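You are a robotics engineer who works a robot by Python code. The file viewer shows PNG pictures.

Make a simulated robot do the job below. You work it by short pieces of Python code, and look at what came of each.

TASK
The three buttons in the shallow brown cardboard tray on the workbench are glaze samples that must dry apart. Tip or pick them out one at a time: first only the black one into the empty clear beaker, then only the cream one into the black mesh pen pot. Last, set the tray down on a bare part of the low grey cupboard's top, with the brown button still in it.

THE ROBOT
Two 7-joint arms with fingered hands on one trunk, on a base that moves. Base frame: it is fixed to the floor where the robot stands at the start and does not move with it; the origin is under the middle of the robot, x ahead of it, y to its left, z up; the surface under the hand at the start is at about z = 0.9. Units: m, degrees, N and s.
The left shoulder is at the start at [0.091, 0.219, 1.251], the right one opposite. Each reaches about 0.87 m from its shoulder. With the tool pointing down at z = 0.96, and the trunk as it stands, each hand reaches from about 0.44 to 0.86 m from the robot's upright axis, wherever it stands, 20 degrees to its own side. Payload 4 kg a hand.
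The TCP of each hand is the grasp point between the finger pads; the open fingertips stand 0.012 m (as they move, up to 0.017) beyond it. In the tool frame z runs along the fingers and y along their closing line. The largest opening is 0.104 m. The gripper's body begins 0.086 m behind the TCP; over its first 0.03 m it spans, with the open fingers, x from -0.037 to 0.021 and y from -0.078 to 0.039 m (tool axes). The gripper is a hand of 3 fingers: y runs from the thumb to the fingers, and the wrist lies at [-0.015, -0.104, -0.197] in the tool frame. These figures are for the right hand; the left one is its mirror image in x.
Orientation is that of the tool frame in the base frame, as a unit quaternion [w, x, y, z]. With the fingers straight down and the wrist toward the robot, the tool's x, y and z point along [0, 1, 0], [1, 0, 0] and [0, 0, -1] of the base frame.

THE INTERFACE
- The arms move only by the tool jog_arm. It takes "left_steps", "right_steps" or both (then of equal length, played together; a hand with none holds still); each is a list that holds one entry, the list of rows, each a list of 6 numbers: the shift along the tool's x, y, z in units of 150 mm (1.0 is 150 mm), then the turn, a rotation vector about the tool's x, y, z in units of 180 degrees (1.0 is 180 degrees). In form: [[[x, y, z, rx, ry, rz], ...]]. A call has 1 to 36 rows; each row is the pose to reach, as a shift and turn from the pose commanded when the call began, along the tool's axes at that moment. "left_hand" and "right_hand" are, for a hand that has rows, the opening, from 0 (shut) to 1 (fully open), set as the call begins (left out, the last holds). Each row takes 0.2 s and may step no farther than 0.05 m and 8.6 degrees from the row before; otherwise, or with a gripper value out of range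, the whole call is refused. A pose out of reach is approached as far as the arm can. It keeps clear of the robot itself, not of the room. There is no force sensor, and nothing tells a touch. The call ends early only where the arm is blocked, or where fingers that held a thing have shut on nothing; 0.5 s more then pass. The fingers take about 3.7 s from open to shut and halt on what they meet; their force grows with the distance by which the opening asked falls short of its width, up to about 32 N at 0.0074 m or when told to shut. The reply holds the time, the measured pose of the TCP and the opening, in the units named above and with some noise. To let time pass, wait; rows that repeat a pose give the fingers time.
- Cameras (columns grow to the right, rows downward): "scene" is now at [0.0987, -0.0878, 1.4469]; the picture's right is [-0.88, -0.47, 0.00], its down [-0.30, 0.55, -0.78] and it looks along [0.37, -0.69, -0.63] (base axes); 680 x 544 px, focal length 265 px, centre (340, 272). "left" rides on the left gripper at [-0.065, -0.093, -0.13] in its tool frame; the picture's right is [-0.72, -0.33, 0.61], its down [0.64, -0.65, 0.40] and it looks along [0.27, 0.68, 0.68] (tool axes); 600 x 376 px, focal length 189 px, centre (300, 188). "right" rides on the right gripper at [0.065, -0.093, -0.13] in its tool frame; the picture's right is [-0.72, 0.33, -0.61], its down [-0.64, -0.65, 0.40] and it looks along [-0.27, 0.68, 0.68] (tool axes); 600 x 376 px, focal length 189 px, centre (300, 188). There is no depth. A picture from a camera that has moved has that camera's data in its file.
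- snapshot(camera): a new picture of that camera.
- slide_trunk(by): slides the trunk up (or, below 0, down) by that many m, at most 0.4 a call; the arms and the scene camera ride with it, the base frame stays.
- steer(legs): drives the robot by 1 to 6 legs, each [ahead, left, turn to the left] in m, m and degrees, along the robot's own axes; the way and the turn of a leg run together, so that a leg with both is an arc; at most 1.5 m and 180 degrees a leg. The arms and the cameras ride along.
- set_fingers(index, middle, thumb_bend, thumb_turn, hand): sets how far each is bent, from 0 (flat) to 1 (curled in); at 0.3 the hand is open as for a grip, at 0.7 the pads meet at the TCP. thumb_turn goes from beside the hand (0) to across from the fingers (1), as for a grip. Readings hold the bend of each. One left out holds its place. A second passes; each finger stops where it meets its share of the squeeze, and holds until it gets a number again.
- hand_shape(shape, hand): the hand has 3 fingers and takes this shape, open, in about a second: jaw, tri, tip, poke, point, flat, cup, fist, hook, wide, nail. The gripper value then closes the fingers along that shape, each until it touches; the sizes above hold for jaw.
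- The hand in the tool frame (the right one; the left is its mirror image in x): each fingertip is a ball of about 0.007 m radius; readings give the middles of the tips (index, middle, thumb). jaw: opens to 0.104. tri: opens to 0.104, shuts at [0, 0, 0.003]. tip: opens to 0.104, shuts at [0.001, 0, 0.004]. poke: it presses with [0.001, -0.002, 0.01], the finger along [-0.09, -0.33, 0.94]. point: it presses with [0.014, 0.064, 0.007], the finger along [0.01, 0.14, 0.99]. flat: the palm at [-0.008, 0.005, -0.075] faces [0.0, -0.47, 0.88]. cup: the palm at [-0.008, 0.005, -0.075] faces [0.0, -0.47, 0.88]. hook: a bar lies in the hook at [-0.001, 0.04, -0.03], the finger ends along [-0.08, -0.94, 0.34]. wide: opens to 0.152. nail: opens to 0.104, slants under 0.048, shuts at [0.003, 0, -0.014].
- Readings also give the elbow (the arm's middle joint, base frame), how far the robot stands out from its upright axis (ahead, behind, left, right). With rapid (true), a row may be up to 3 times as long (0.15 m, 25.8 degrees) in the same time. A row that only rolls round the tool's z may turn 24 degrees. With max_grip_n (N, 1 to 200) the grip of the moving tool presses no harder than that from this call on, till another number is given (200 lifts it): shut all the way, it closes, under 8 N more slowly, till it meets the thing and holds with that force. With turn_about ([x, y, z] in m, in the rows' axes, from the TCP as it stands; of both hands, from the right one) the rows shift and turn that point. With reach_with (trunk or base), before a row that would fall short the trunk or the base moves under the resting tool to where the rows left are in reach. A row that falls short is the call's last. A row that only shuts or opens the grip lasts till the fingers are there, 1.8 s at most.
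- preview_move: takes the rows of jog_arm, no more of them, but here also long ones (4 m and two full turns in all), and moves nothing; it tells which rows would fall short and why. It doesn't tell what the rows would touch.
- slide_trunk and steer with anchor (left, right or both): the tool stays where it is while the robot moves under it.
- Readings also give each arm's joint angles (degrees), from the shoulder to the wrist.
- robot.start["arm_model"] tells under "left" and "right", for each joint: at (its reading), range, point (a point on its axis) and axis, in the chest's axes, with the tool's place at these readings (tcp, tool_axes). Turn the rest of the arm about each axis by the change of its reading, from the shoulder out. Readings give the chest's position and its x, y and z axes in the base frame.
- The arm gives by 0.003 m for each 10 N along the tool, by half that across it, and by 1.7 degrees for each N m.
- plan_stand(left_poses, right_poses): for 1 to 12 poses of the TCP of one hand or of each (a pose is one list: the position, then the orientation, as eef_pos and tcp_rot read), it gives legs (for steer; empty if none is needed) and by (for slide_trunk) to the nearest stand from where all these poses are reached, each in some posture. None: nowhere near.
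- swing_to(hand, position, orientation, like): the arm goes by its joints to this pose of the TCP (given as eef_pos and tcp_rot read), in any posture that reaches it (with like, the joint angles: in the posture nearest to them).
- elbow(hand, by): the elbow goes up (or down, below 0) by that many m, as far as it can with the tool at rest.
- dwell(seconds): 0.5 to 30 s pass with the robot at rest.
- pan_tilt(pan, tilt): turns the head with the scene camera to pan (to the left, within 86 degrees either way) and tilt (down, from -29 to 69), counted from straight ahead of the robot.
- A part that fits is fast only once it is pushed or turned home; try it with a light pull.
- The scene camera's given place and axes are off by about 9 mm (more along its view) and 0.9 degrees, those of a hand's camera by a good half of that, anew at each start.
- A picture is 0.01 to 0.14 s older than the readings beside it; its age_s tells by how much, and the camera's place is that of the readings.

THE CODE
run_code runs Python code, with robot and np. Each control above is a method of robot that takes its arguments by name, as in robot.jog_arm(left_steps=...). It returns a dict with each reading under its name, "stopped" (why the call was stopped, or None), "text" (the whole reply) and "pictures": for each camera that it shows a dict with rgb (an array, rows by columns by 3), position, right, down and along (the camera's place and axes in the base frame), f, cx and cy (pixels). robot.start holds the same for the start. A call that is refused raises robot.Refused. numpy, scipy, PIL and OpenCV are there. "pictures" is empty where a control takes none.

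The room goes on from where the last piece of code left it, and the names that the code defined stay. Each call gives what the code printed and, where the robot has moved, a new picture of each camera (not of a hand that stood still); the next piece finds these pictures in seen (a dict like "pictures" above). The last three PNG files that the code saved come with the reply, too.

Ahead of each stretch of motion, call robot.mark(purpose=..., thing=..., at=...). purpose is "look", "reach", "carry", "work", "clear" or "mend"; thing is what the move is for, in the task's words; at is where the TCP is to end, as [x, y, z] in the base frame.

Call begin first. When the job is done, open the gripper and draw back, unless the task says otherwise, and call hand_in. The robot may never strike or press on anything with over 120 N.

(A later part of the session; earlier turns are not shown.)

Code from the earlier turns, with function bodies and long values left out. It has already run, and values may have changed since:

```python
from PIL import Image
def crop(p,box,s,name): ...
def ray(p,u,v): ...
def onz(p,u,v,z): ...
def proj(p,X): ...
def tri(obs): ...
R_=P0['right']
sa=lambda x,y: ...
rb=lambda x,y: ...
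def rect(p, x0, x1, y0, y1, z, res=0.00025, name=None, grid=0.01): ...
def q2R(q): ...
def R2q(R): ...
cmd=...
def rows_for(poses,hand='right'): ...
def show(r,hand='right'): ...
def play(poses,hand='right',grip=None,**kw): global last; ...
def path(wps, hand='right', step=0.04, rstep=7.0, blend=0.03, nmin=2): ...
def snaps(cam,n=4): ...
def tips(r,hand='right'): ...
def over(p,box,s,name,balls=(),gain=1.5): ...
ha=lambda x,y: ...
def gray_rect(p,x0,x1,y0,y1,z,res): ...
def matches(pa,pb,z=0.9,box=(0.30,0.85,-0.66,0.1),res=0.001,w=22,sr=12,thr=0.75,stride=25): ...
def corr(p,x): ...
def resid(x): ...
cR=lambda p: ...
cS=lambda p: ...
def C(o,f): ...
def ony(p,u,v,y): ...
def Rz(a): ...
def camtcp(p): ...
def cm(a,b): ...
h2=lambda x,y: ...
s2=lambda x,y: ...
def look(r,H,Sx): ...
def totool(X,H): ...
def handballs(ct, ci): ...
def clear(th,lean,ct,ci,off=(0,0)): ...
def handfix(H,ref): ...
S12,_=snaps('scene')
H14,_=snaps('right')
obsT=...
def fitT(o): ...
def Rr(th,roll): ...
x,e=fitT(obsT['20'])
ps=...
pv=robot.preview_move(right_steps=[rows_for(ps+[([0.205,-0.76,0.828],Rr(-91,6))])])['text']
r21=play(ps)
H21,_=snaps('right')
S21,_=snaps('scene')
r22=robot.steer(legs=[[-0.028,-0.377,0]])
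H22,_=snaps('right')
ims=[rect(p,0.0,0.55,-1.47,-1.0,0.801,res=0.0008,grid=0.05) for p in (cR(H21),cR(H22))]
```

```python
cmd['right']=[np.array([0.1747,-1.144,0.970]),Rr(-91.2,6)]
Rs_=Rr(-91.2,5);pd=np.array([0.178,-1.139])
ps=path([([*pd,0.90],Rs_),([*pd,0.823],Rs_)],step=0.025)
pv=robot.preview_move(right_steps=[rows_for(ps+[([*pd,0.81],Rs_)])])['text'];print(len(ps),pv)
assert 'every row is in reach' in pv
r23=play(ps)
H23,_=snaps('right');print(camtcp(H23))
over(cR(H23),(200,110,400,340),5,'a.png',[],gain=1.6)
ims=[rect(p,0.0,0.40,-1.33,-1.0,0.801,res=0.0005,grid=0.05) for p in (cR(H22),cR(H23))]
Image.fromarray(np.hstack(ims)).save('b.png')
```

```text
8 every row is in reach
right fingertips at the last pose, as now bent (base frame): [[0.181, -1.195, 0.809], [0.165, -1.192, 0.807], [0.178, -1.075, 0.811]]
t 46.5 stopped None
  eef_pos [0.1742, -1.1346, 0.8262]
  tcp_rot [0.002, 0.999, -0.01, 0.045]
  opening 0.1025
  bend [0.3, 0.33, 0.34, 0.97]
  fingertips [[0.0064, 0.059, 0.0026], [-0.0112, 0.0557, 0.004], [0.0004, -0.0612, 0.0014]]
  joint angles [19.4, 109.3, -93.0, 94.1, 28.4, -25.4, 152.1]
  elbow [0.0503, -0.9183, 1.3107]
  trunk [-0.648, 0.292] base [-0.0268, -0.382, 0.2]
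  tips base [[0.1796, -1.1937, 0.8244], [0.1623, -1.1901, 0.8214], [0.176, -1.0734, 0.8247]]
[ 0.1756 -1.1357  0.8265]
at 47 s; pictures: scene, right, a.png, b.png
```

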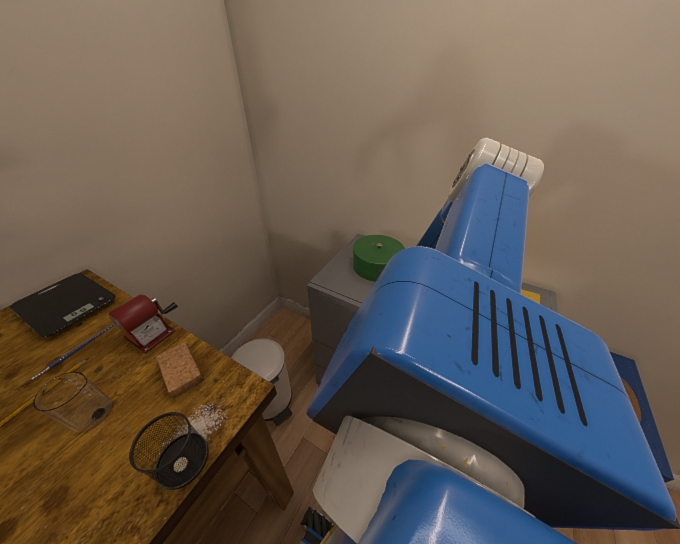

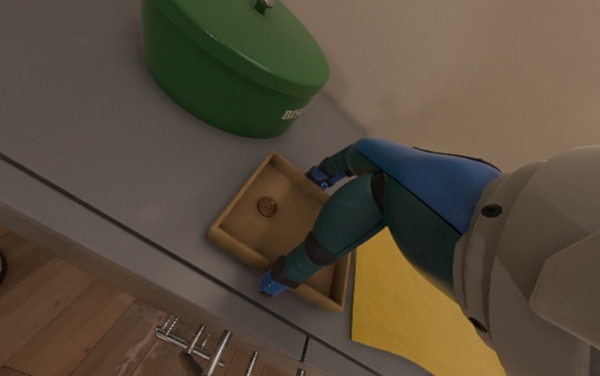

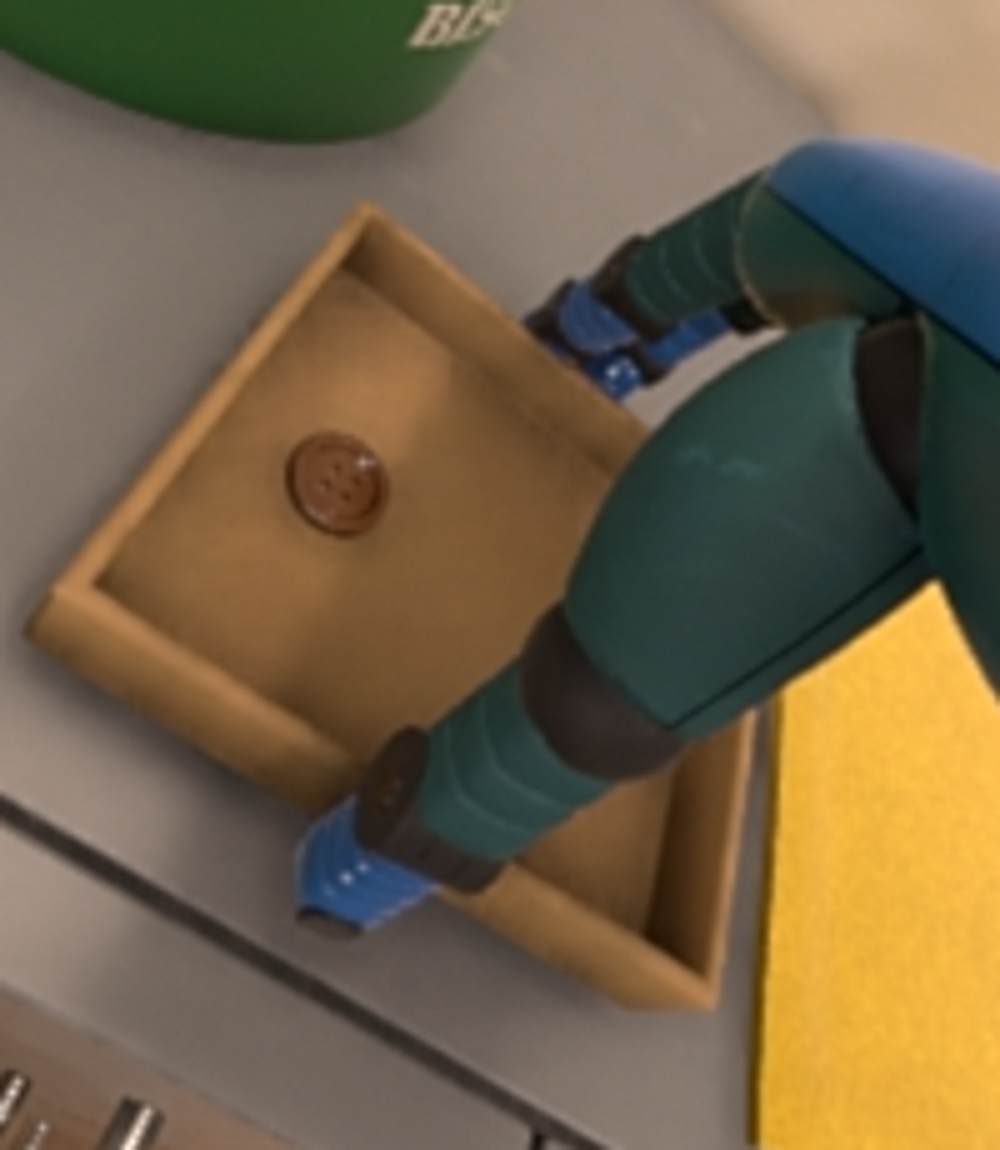

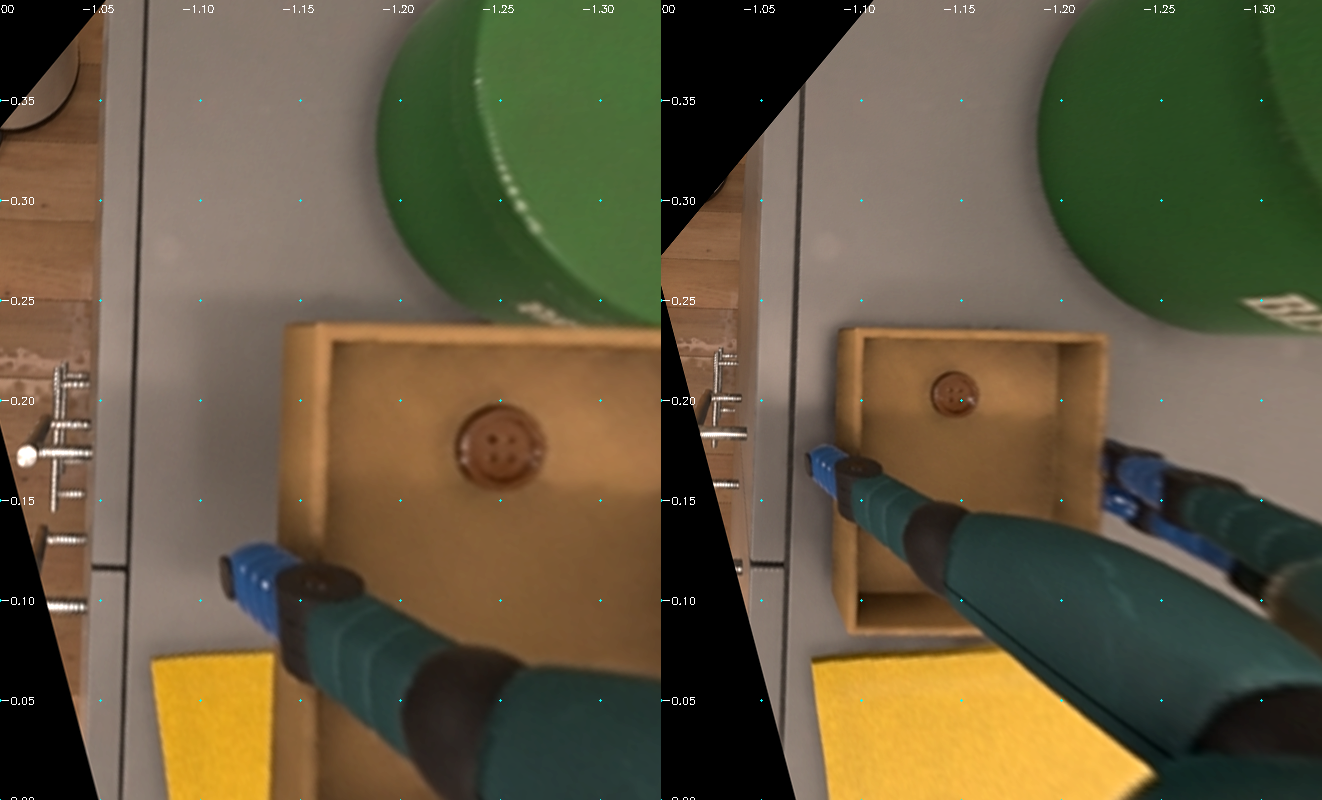

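```python
pd=np.array([0.179,-1.141])
r24=play([([*pd,z],Rs_) for z in (0.818,0.8145,0.812,0.811)])
H24,_=snaps('right');print(camtcp(H24))
over(cR(H24),(200,110,400,340),5,'a.png',[],gain=1.6)
rect(cR(H24),0.05,0.30,-1.25,-1.02,0.801,res=0.0003,grid=0.02,name='b.png');
```

```text
t 47.6 stopped None
  eef_pos [0.1772, -1.1375, 0.8161]
  tcp_rot [0.005, 0.999, -0.011, 0.045]
  opening 0.1029
  bend [0.29, 0.33, 0.34, 0.97]
  fingertips [[0.0064, 0.059, 0.0026], [-0.0112, 0.0557, 0.004], [-0.0005, -0.0617, 0.0018]]
  joint angles [19.0, 107.1, -92.7, 92.1, 27.7, -25.8, 152.9]
  elbow [0.057, -0.9209, 1.3042]
  trunk [-0.648, 0.292] base [-0.0269, -0.3819, 0.2]
  tips base [[0.1825, -1.1966, 0.8146], [0.1652, -1.193, 0.8116], [0.1782, -1.0758, 0.8137]]
[ 0.1775 -1.1388  0.8152]
at 48 s; pictures: scene, right, a.png, b.png
```

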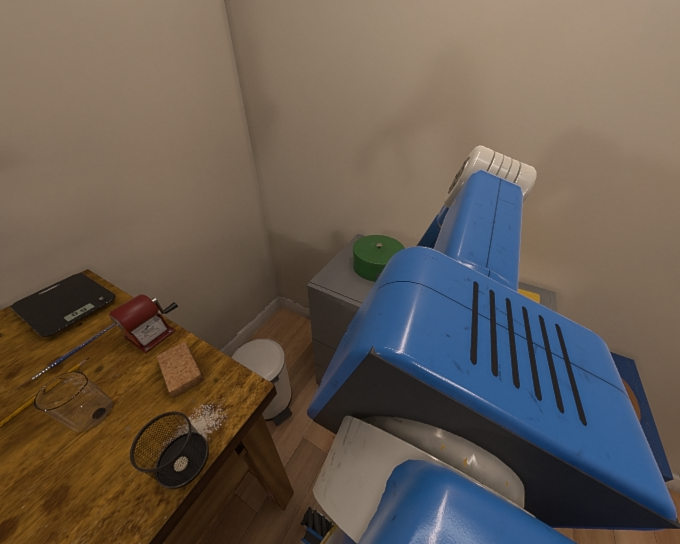

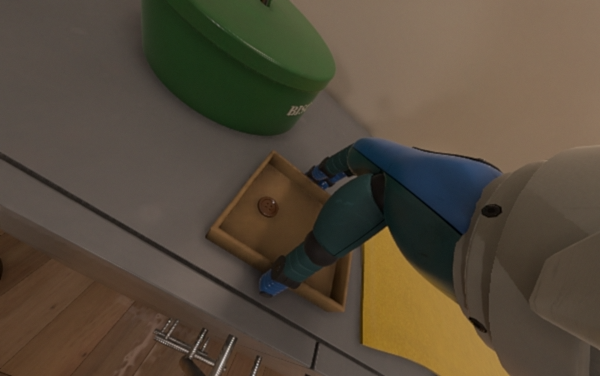

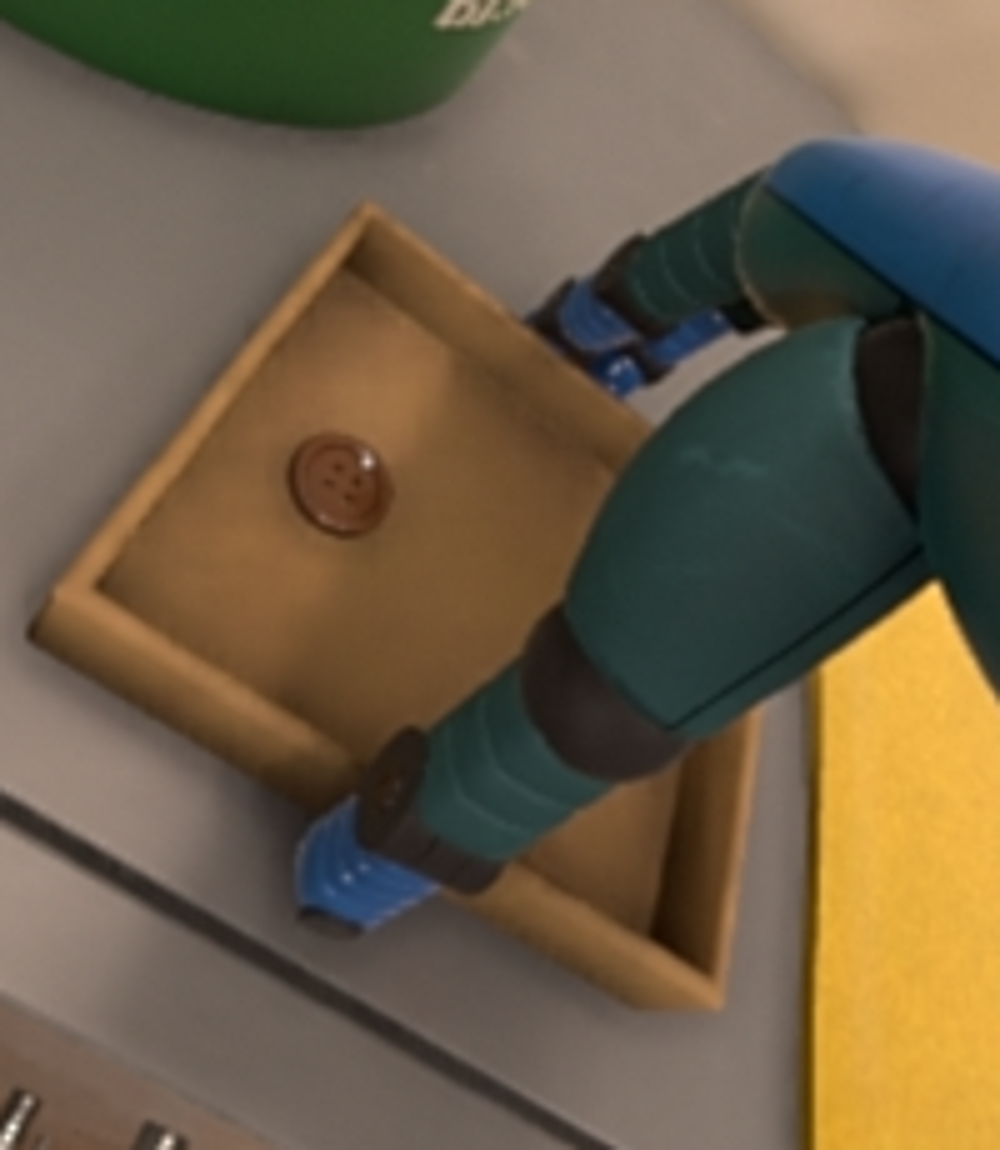

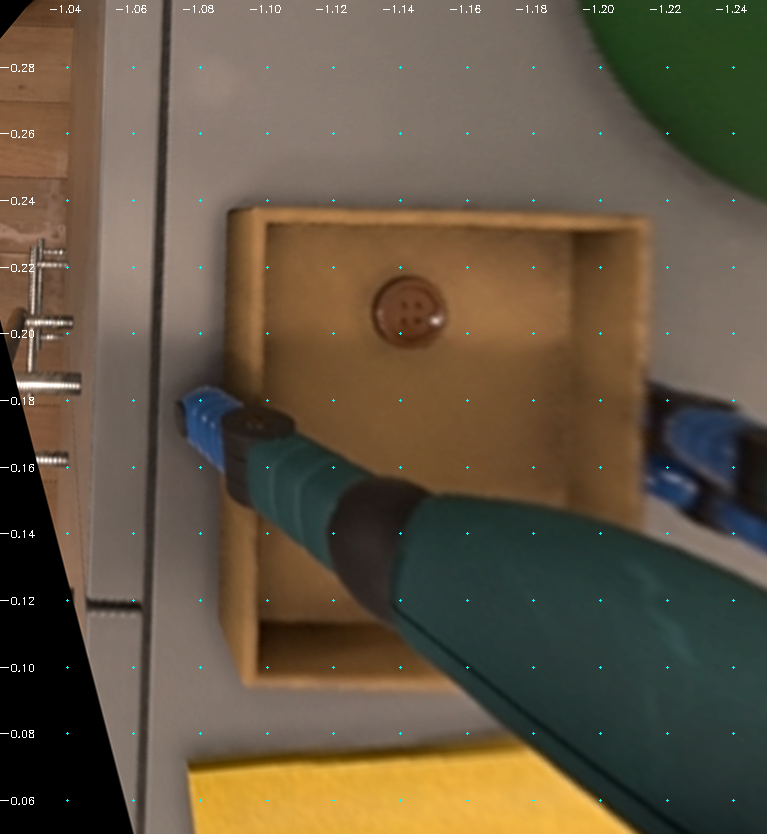

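```python
robot.mark(purpose='clear',thing='cardboard tray',at=[0.18,-1.04,0.99])
r25=play([([*pd,0.811],Rs_)],grip=0.9)
assert r25['right_opening']>0.12
r26=play(path([([*pd,0.91],Rs_),([0.18,-1.04,0.99],Rr(-91.2,0))],step=0.035,blend=0.05))
H26,_=snaps('right');S26,_=snaps('scene')
over(cR(H26),(180,110,360,280),6,'a.png',[],gain=1.6)
over(cS(S26),(10,280,290,510),4,'b.png',[],gain=1.8)
rect(cR(H26),0.0,0.45,-1.40,-1.0,0.801,res=0.0005,grid=0.05,name='c.png');
```

```text
t 49.5 stopped None
  eef_pos [0.1766, -1.1373, 0.8127]
  tcp_rot [0.0, 0.999, -0.01, 0.045]
  opening 0.138
  bend [0.2, 0.21, 0.0, 1.0]
  fingertips [[0.0059, 0.0752, -0.0081], [-0.0115, 0.075, -0.0074], [0.0005, -0.0767, -0.0083]]
  joint angles [19.0, 106.9, -92.8, 91.8, 27.9, -25.3, 152.8]
  elbow [0.0565, -0.9188, 1.3021]
  trunk [-0.648, 0.292] base [-0.0269, -0.382, 0.2]
  tips base [[0.1802, -1.2126, 0.8212], [0.163, -1.212, 0.819], [0.1779, -1.0606, 0.8211]]
t 51.9 stopped None
  eef_pos [0.1768, -1.0382, 0.9931]
  tcp_rot [-0.003, 1.0, -0.011, -0.001]
  opening 0.138
  bend [0.2, 0.21, 0.0, 1.0]
  fingertips [[0.0059, 0.0752, -0.0081], [-0.0115, 0.075, -0.0074], [0.0005, -0.0767, -0.0083]]
  joint angles [19.3, 140.1, -78.1, 125.4, 57.1, -37.0, 126.0]
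  elbow [0.0034, -0.8359, 1.4558]
  trunk [-0.648, 0.292] base [-0.0269, -0.382, 0.2]
  tips base [[0.1811, -1.1136, 1.0007], [0.1637, -1.113, 1.0001], [0.179, -0.9616, 1.0019]]
at 52 s; pictures: scene, right, a.png, b.png, c.png
```

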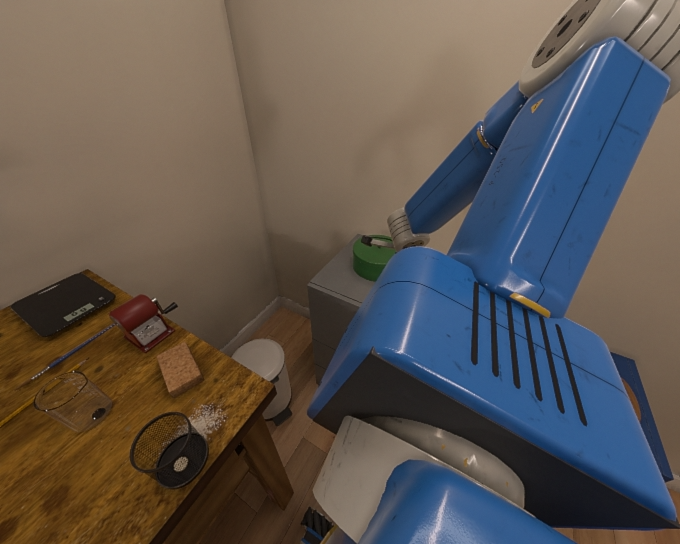

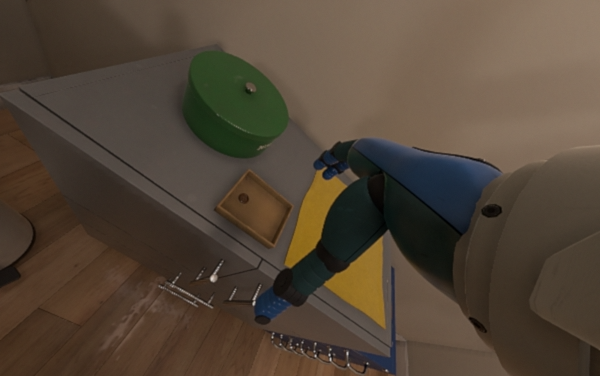

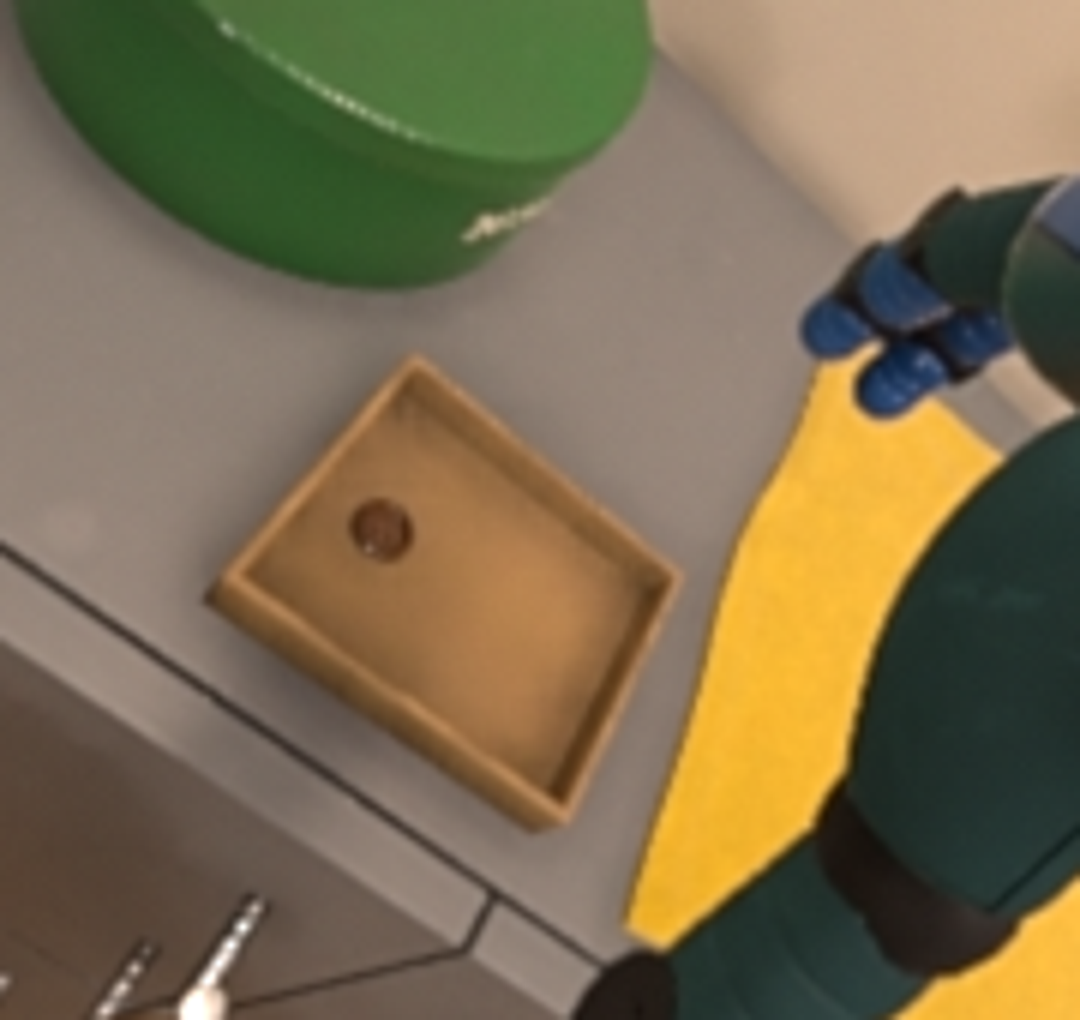

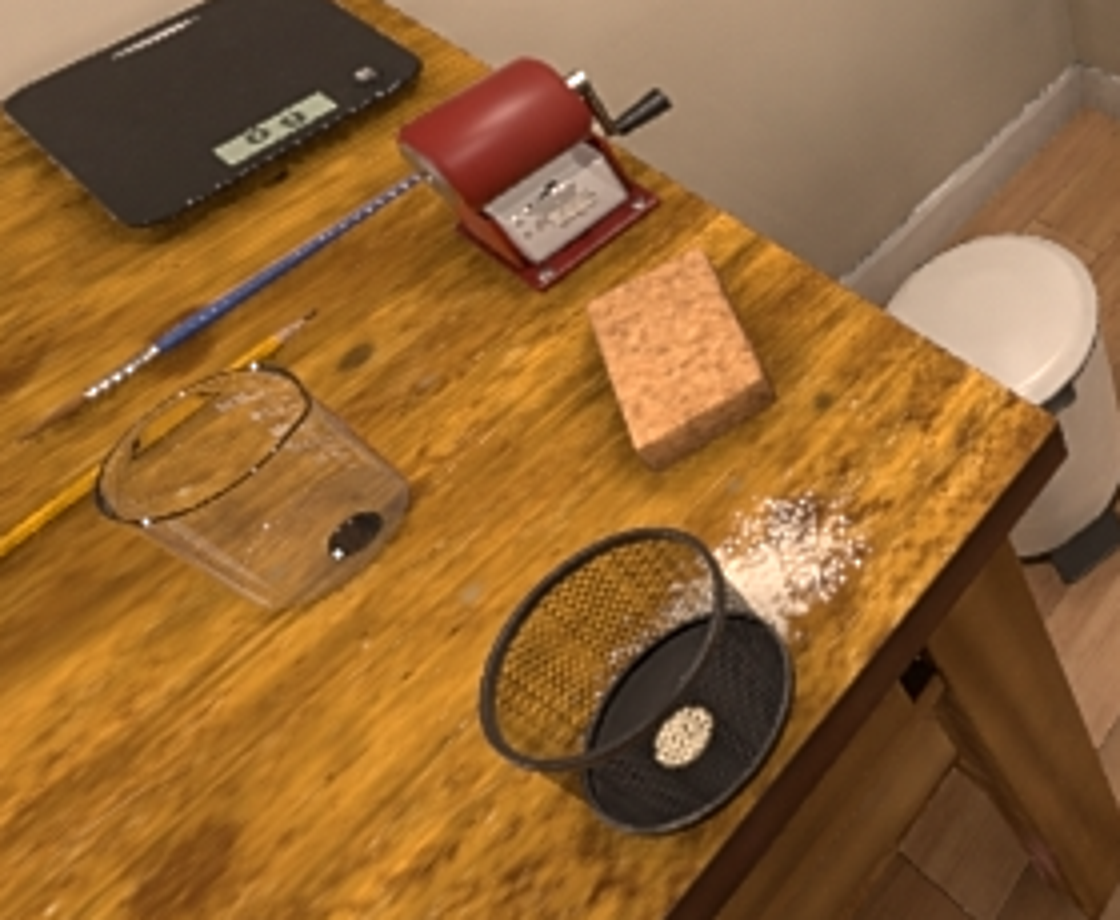

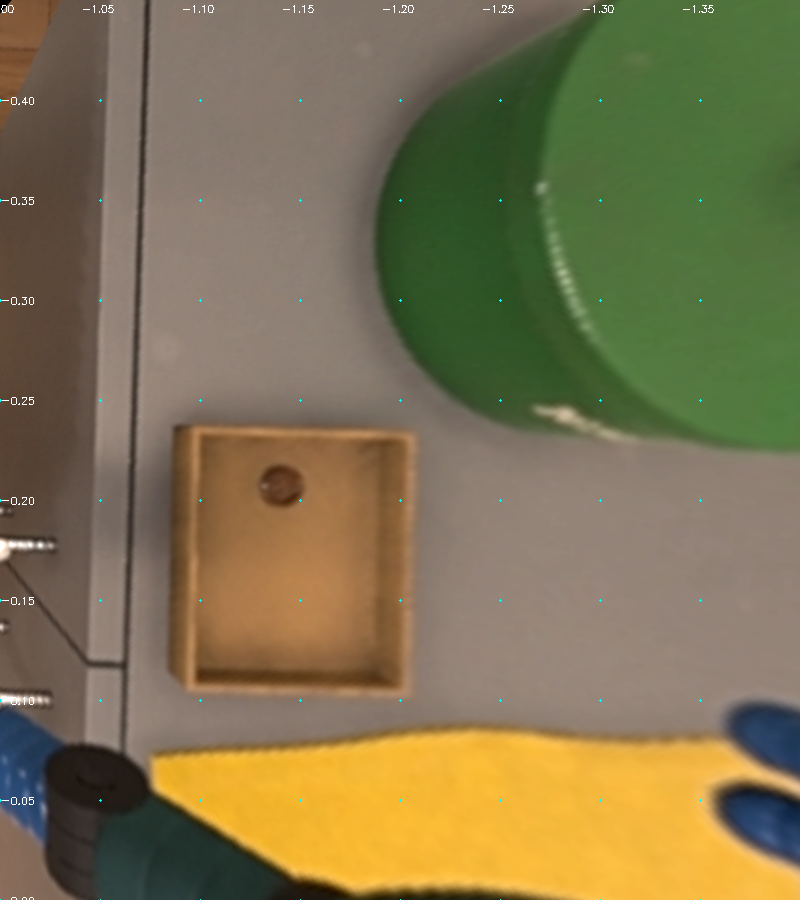

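Request:
hand_in()

```text
Handed in.
```

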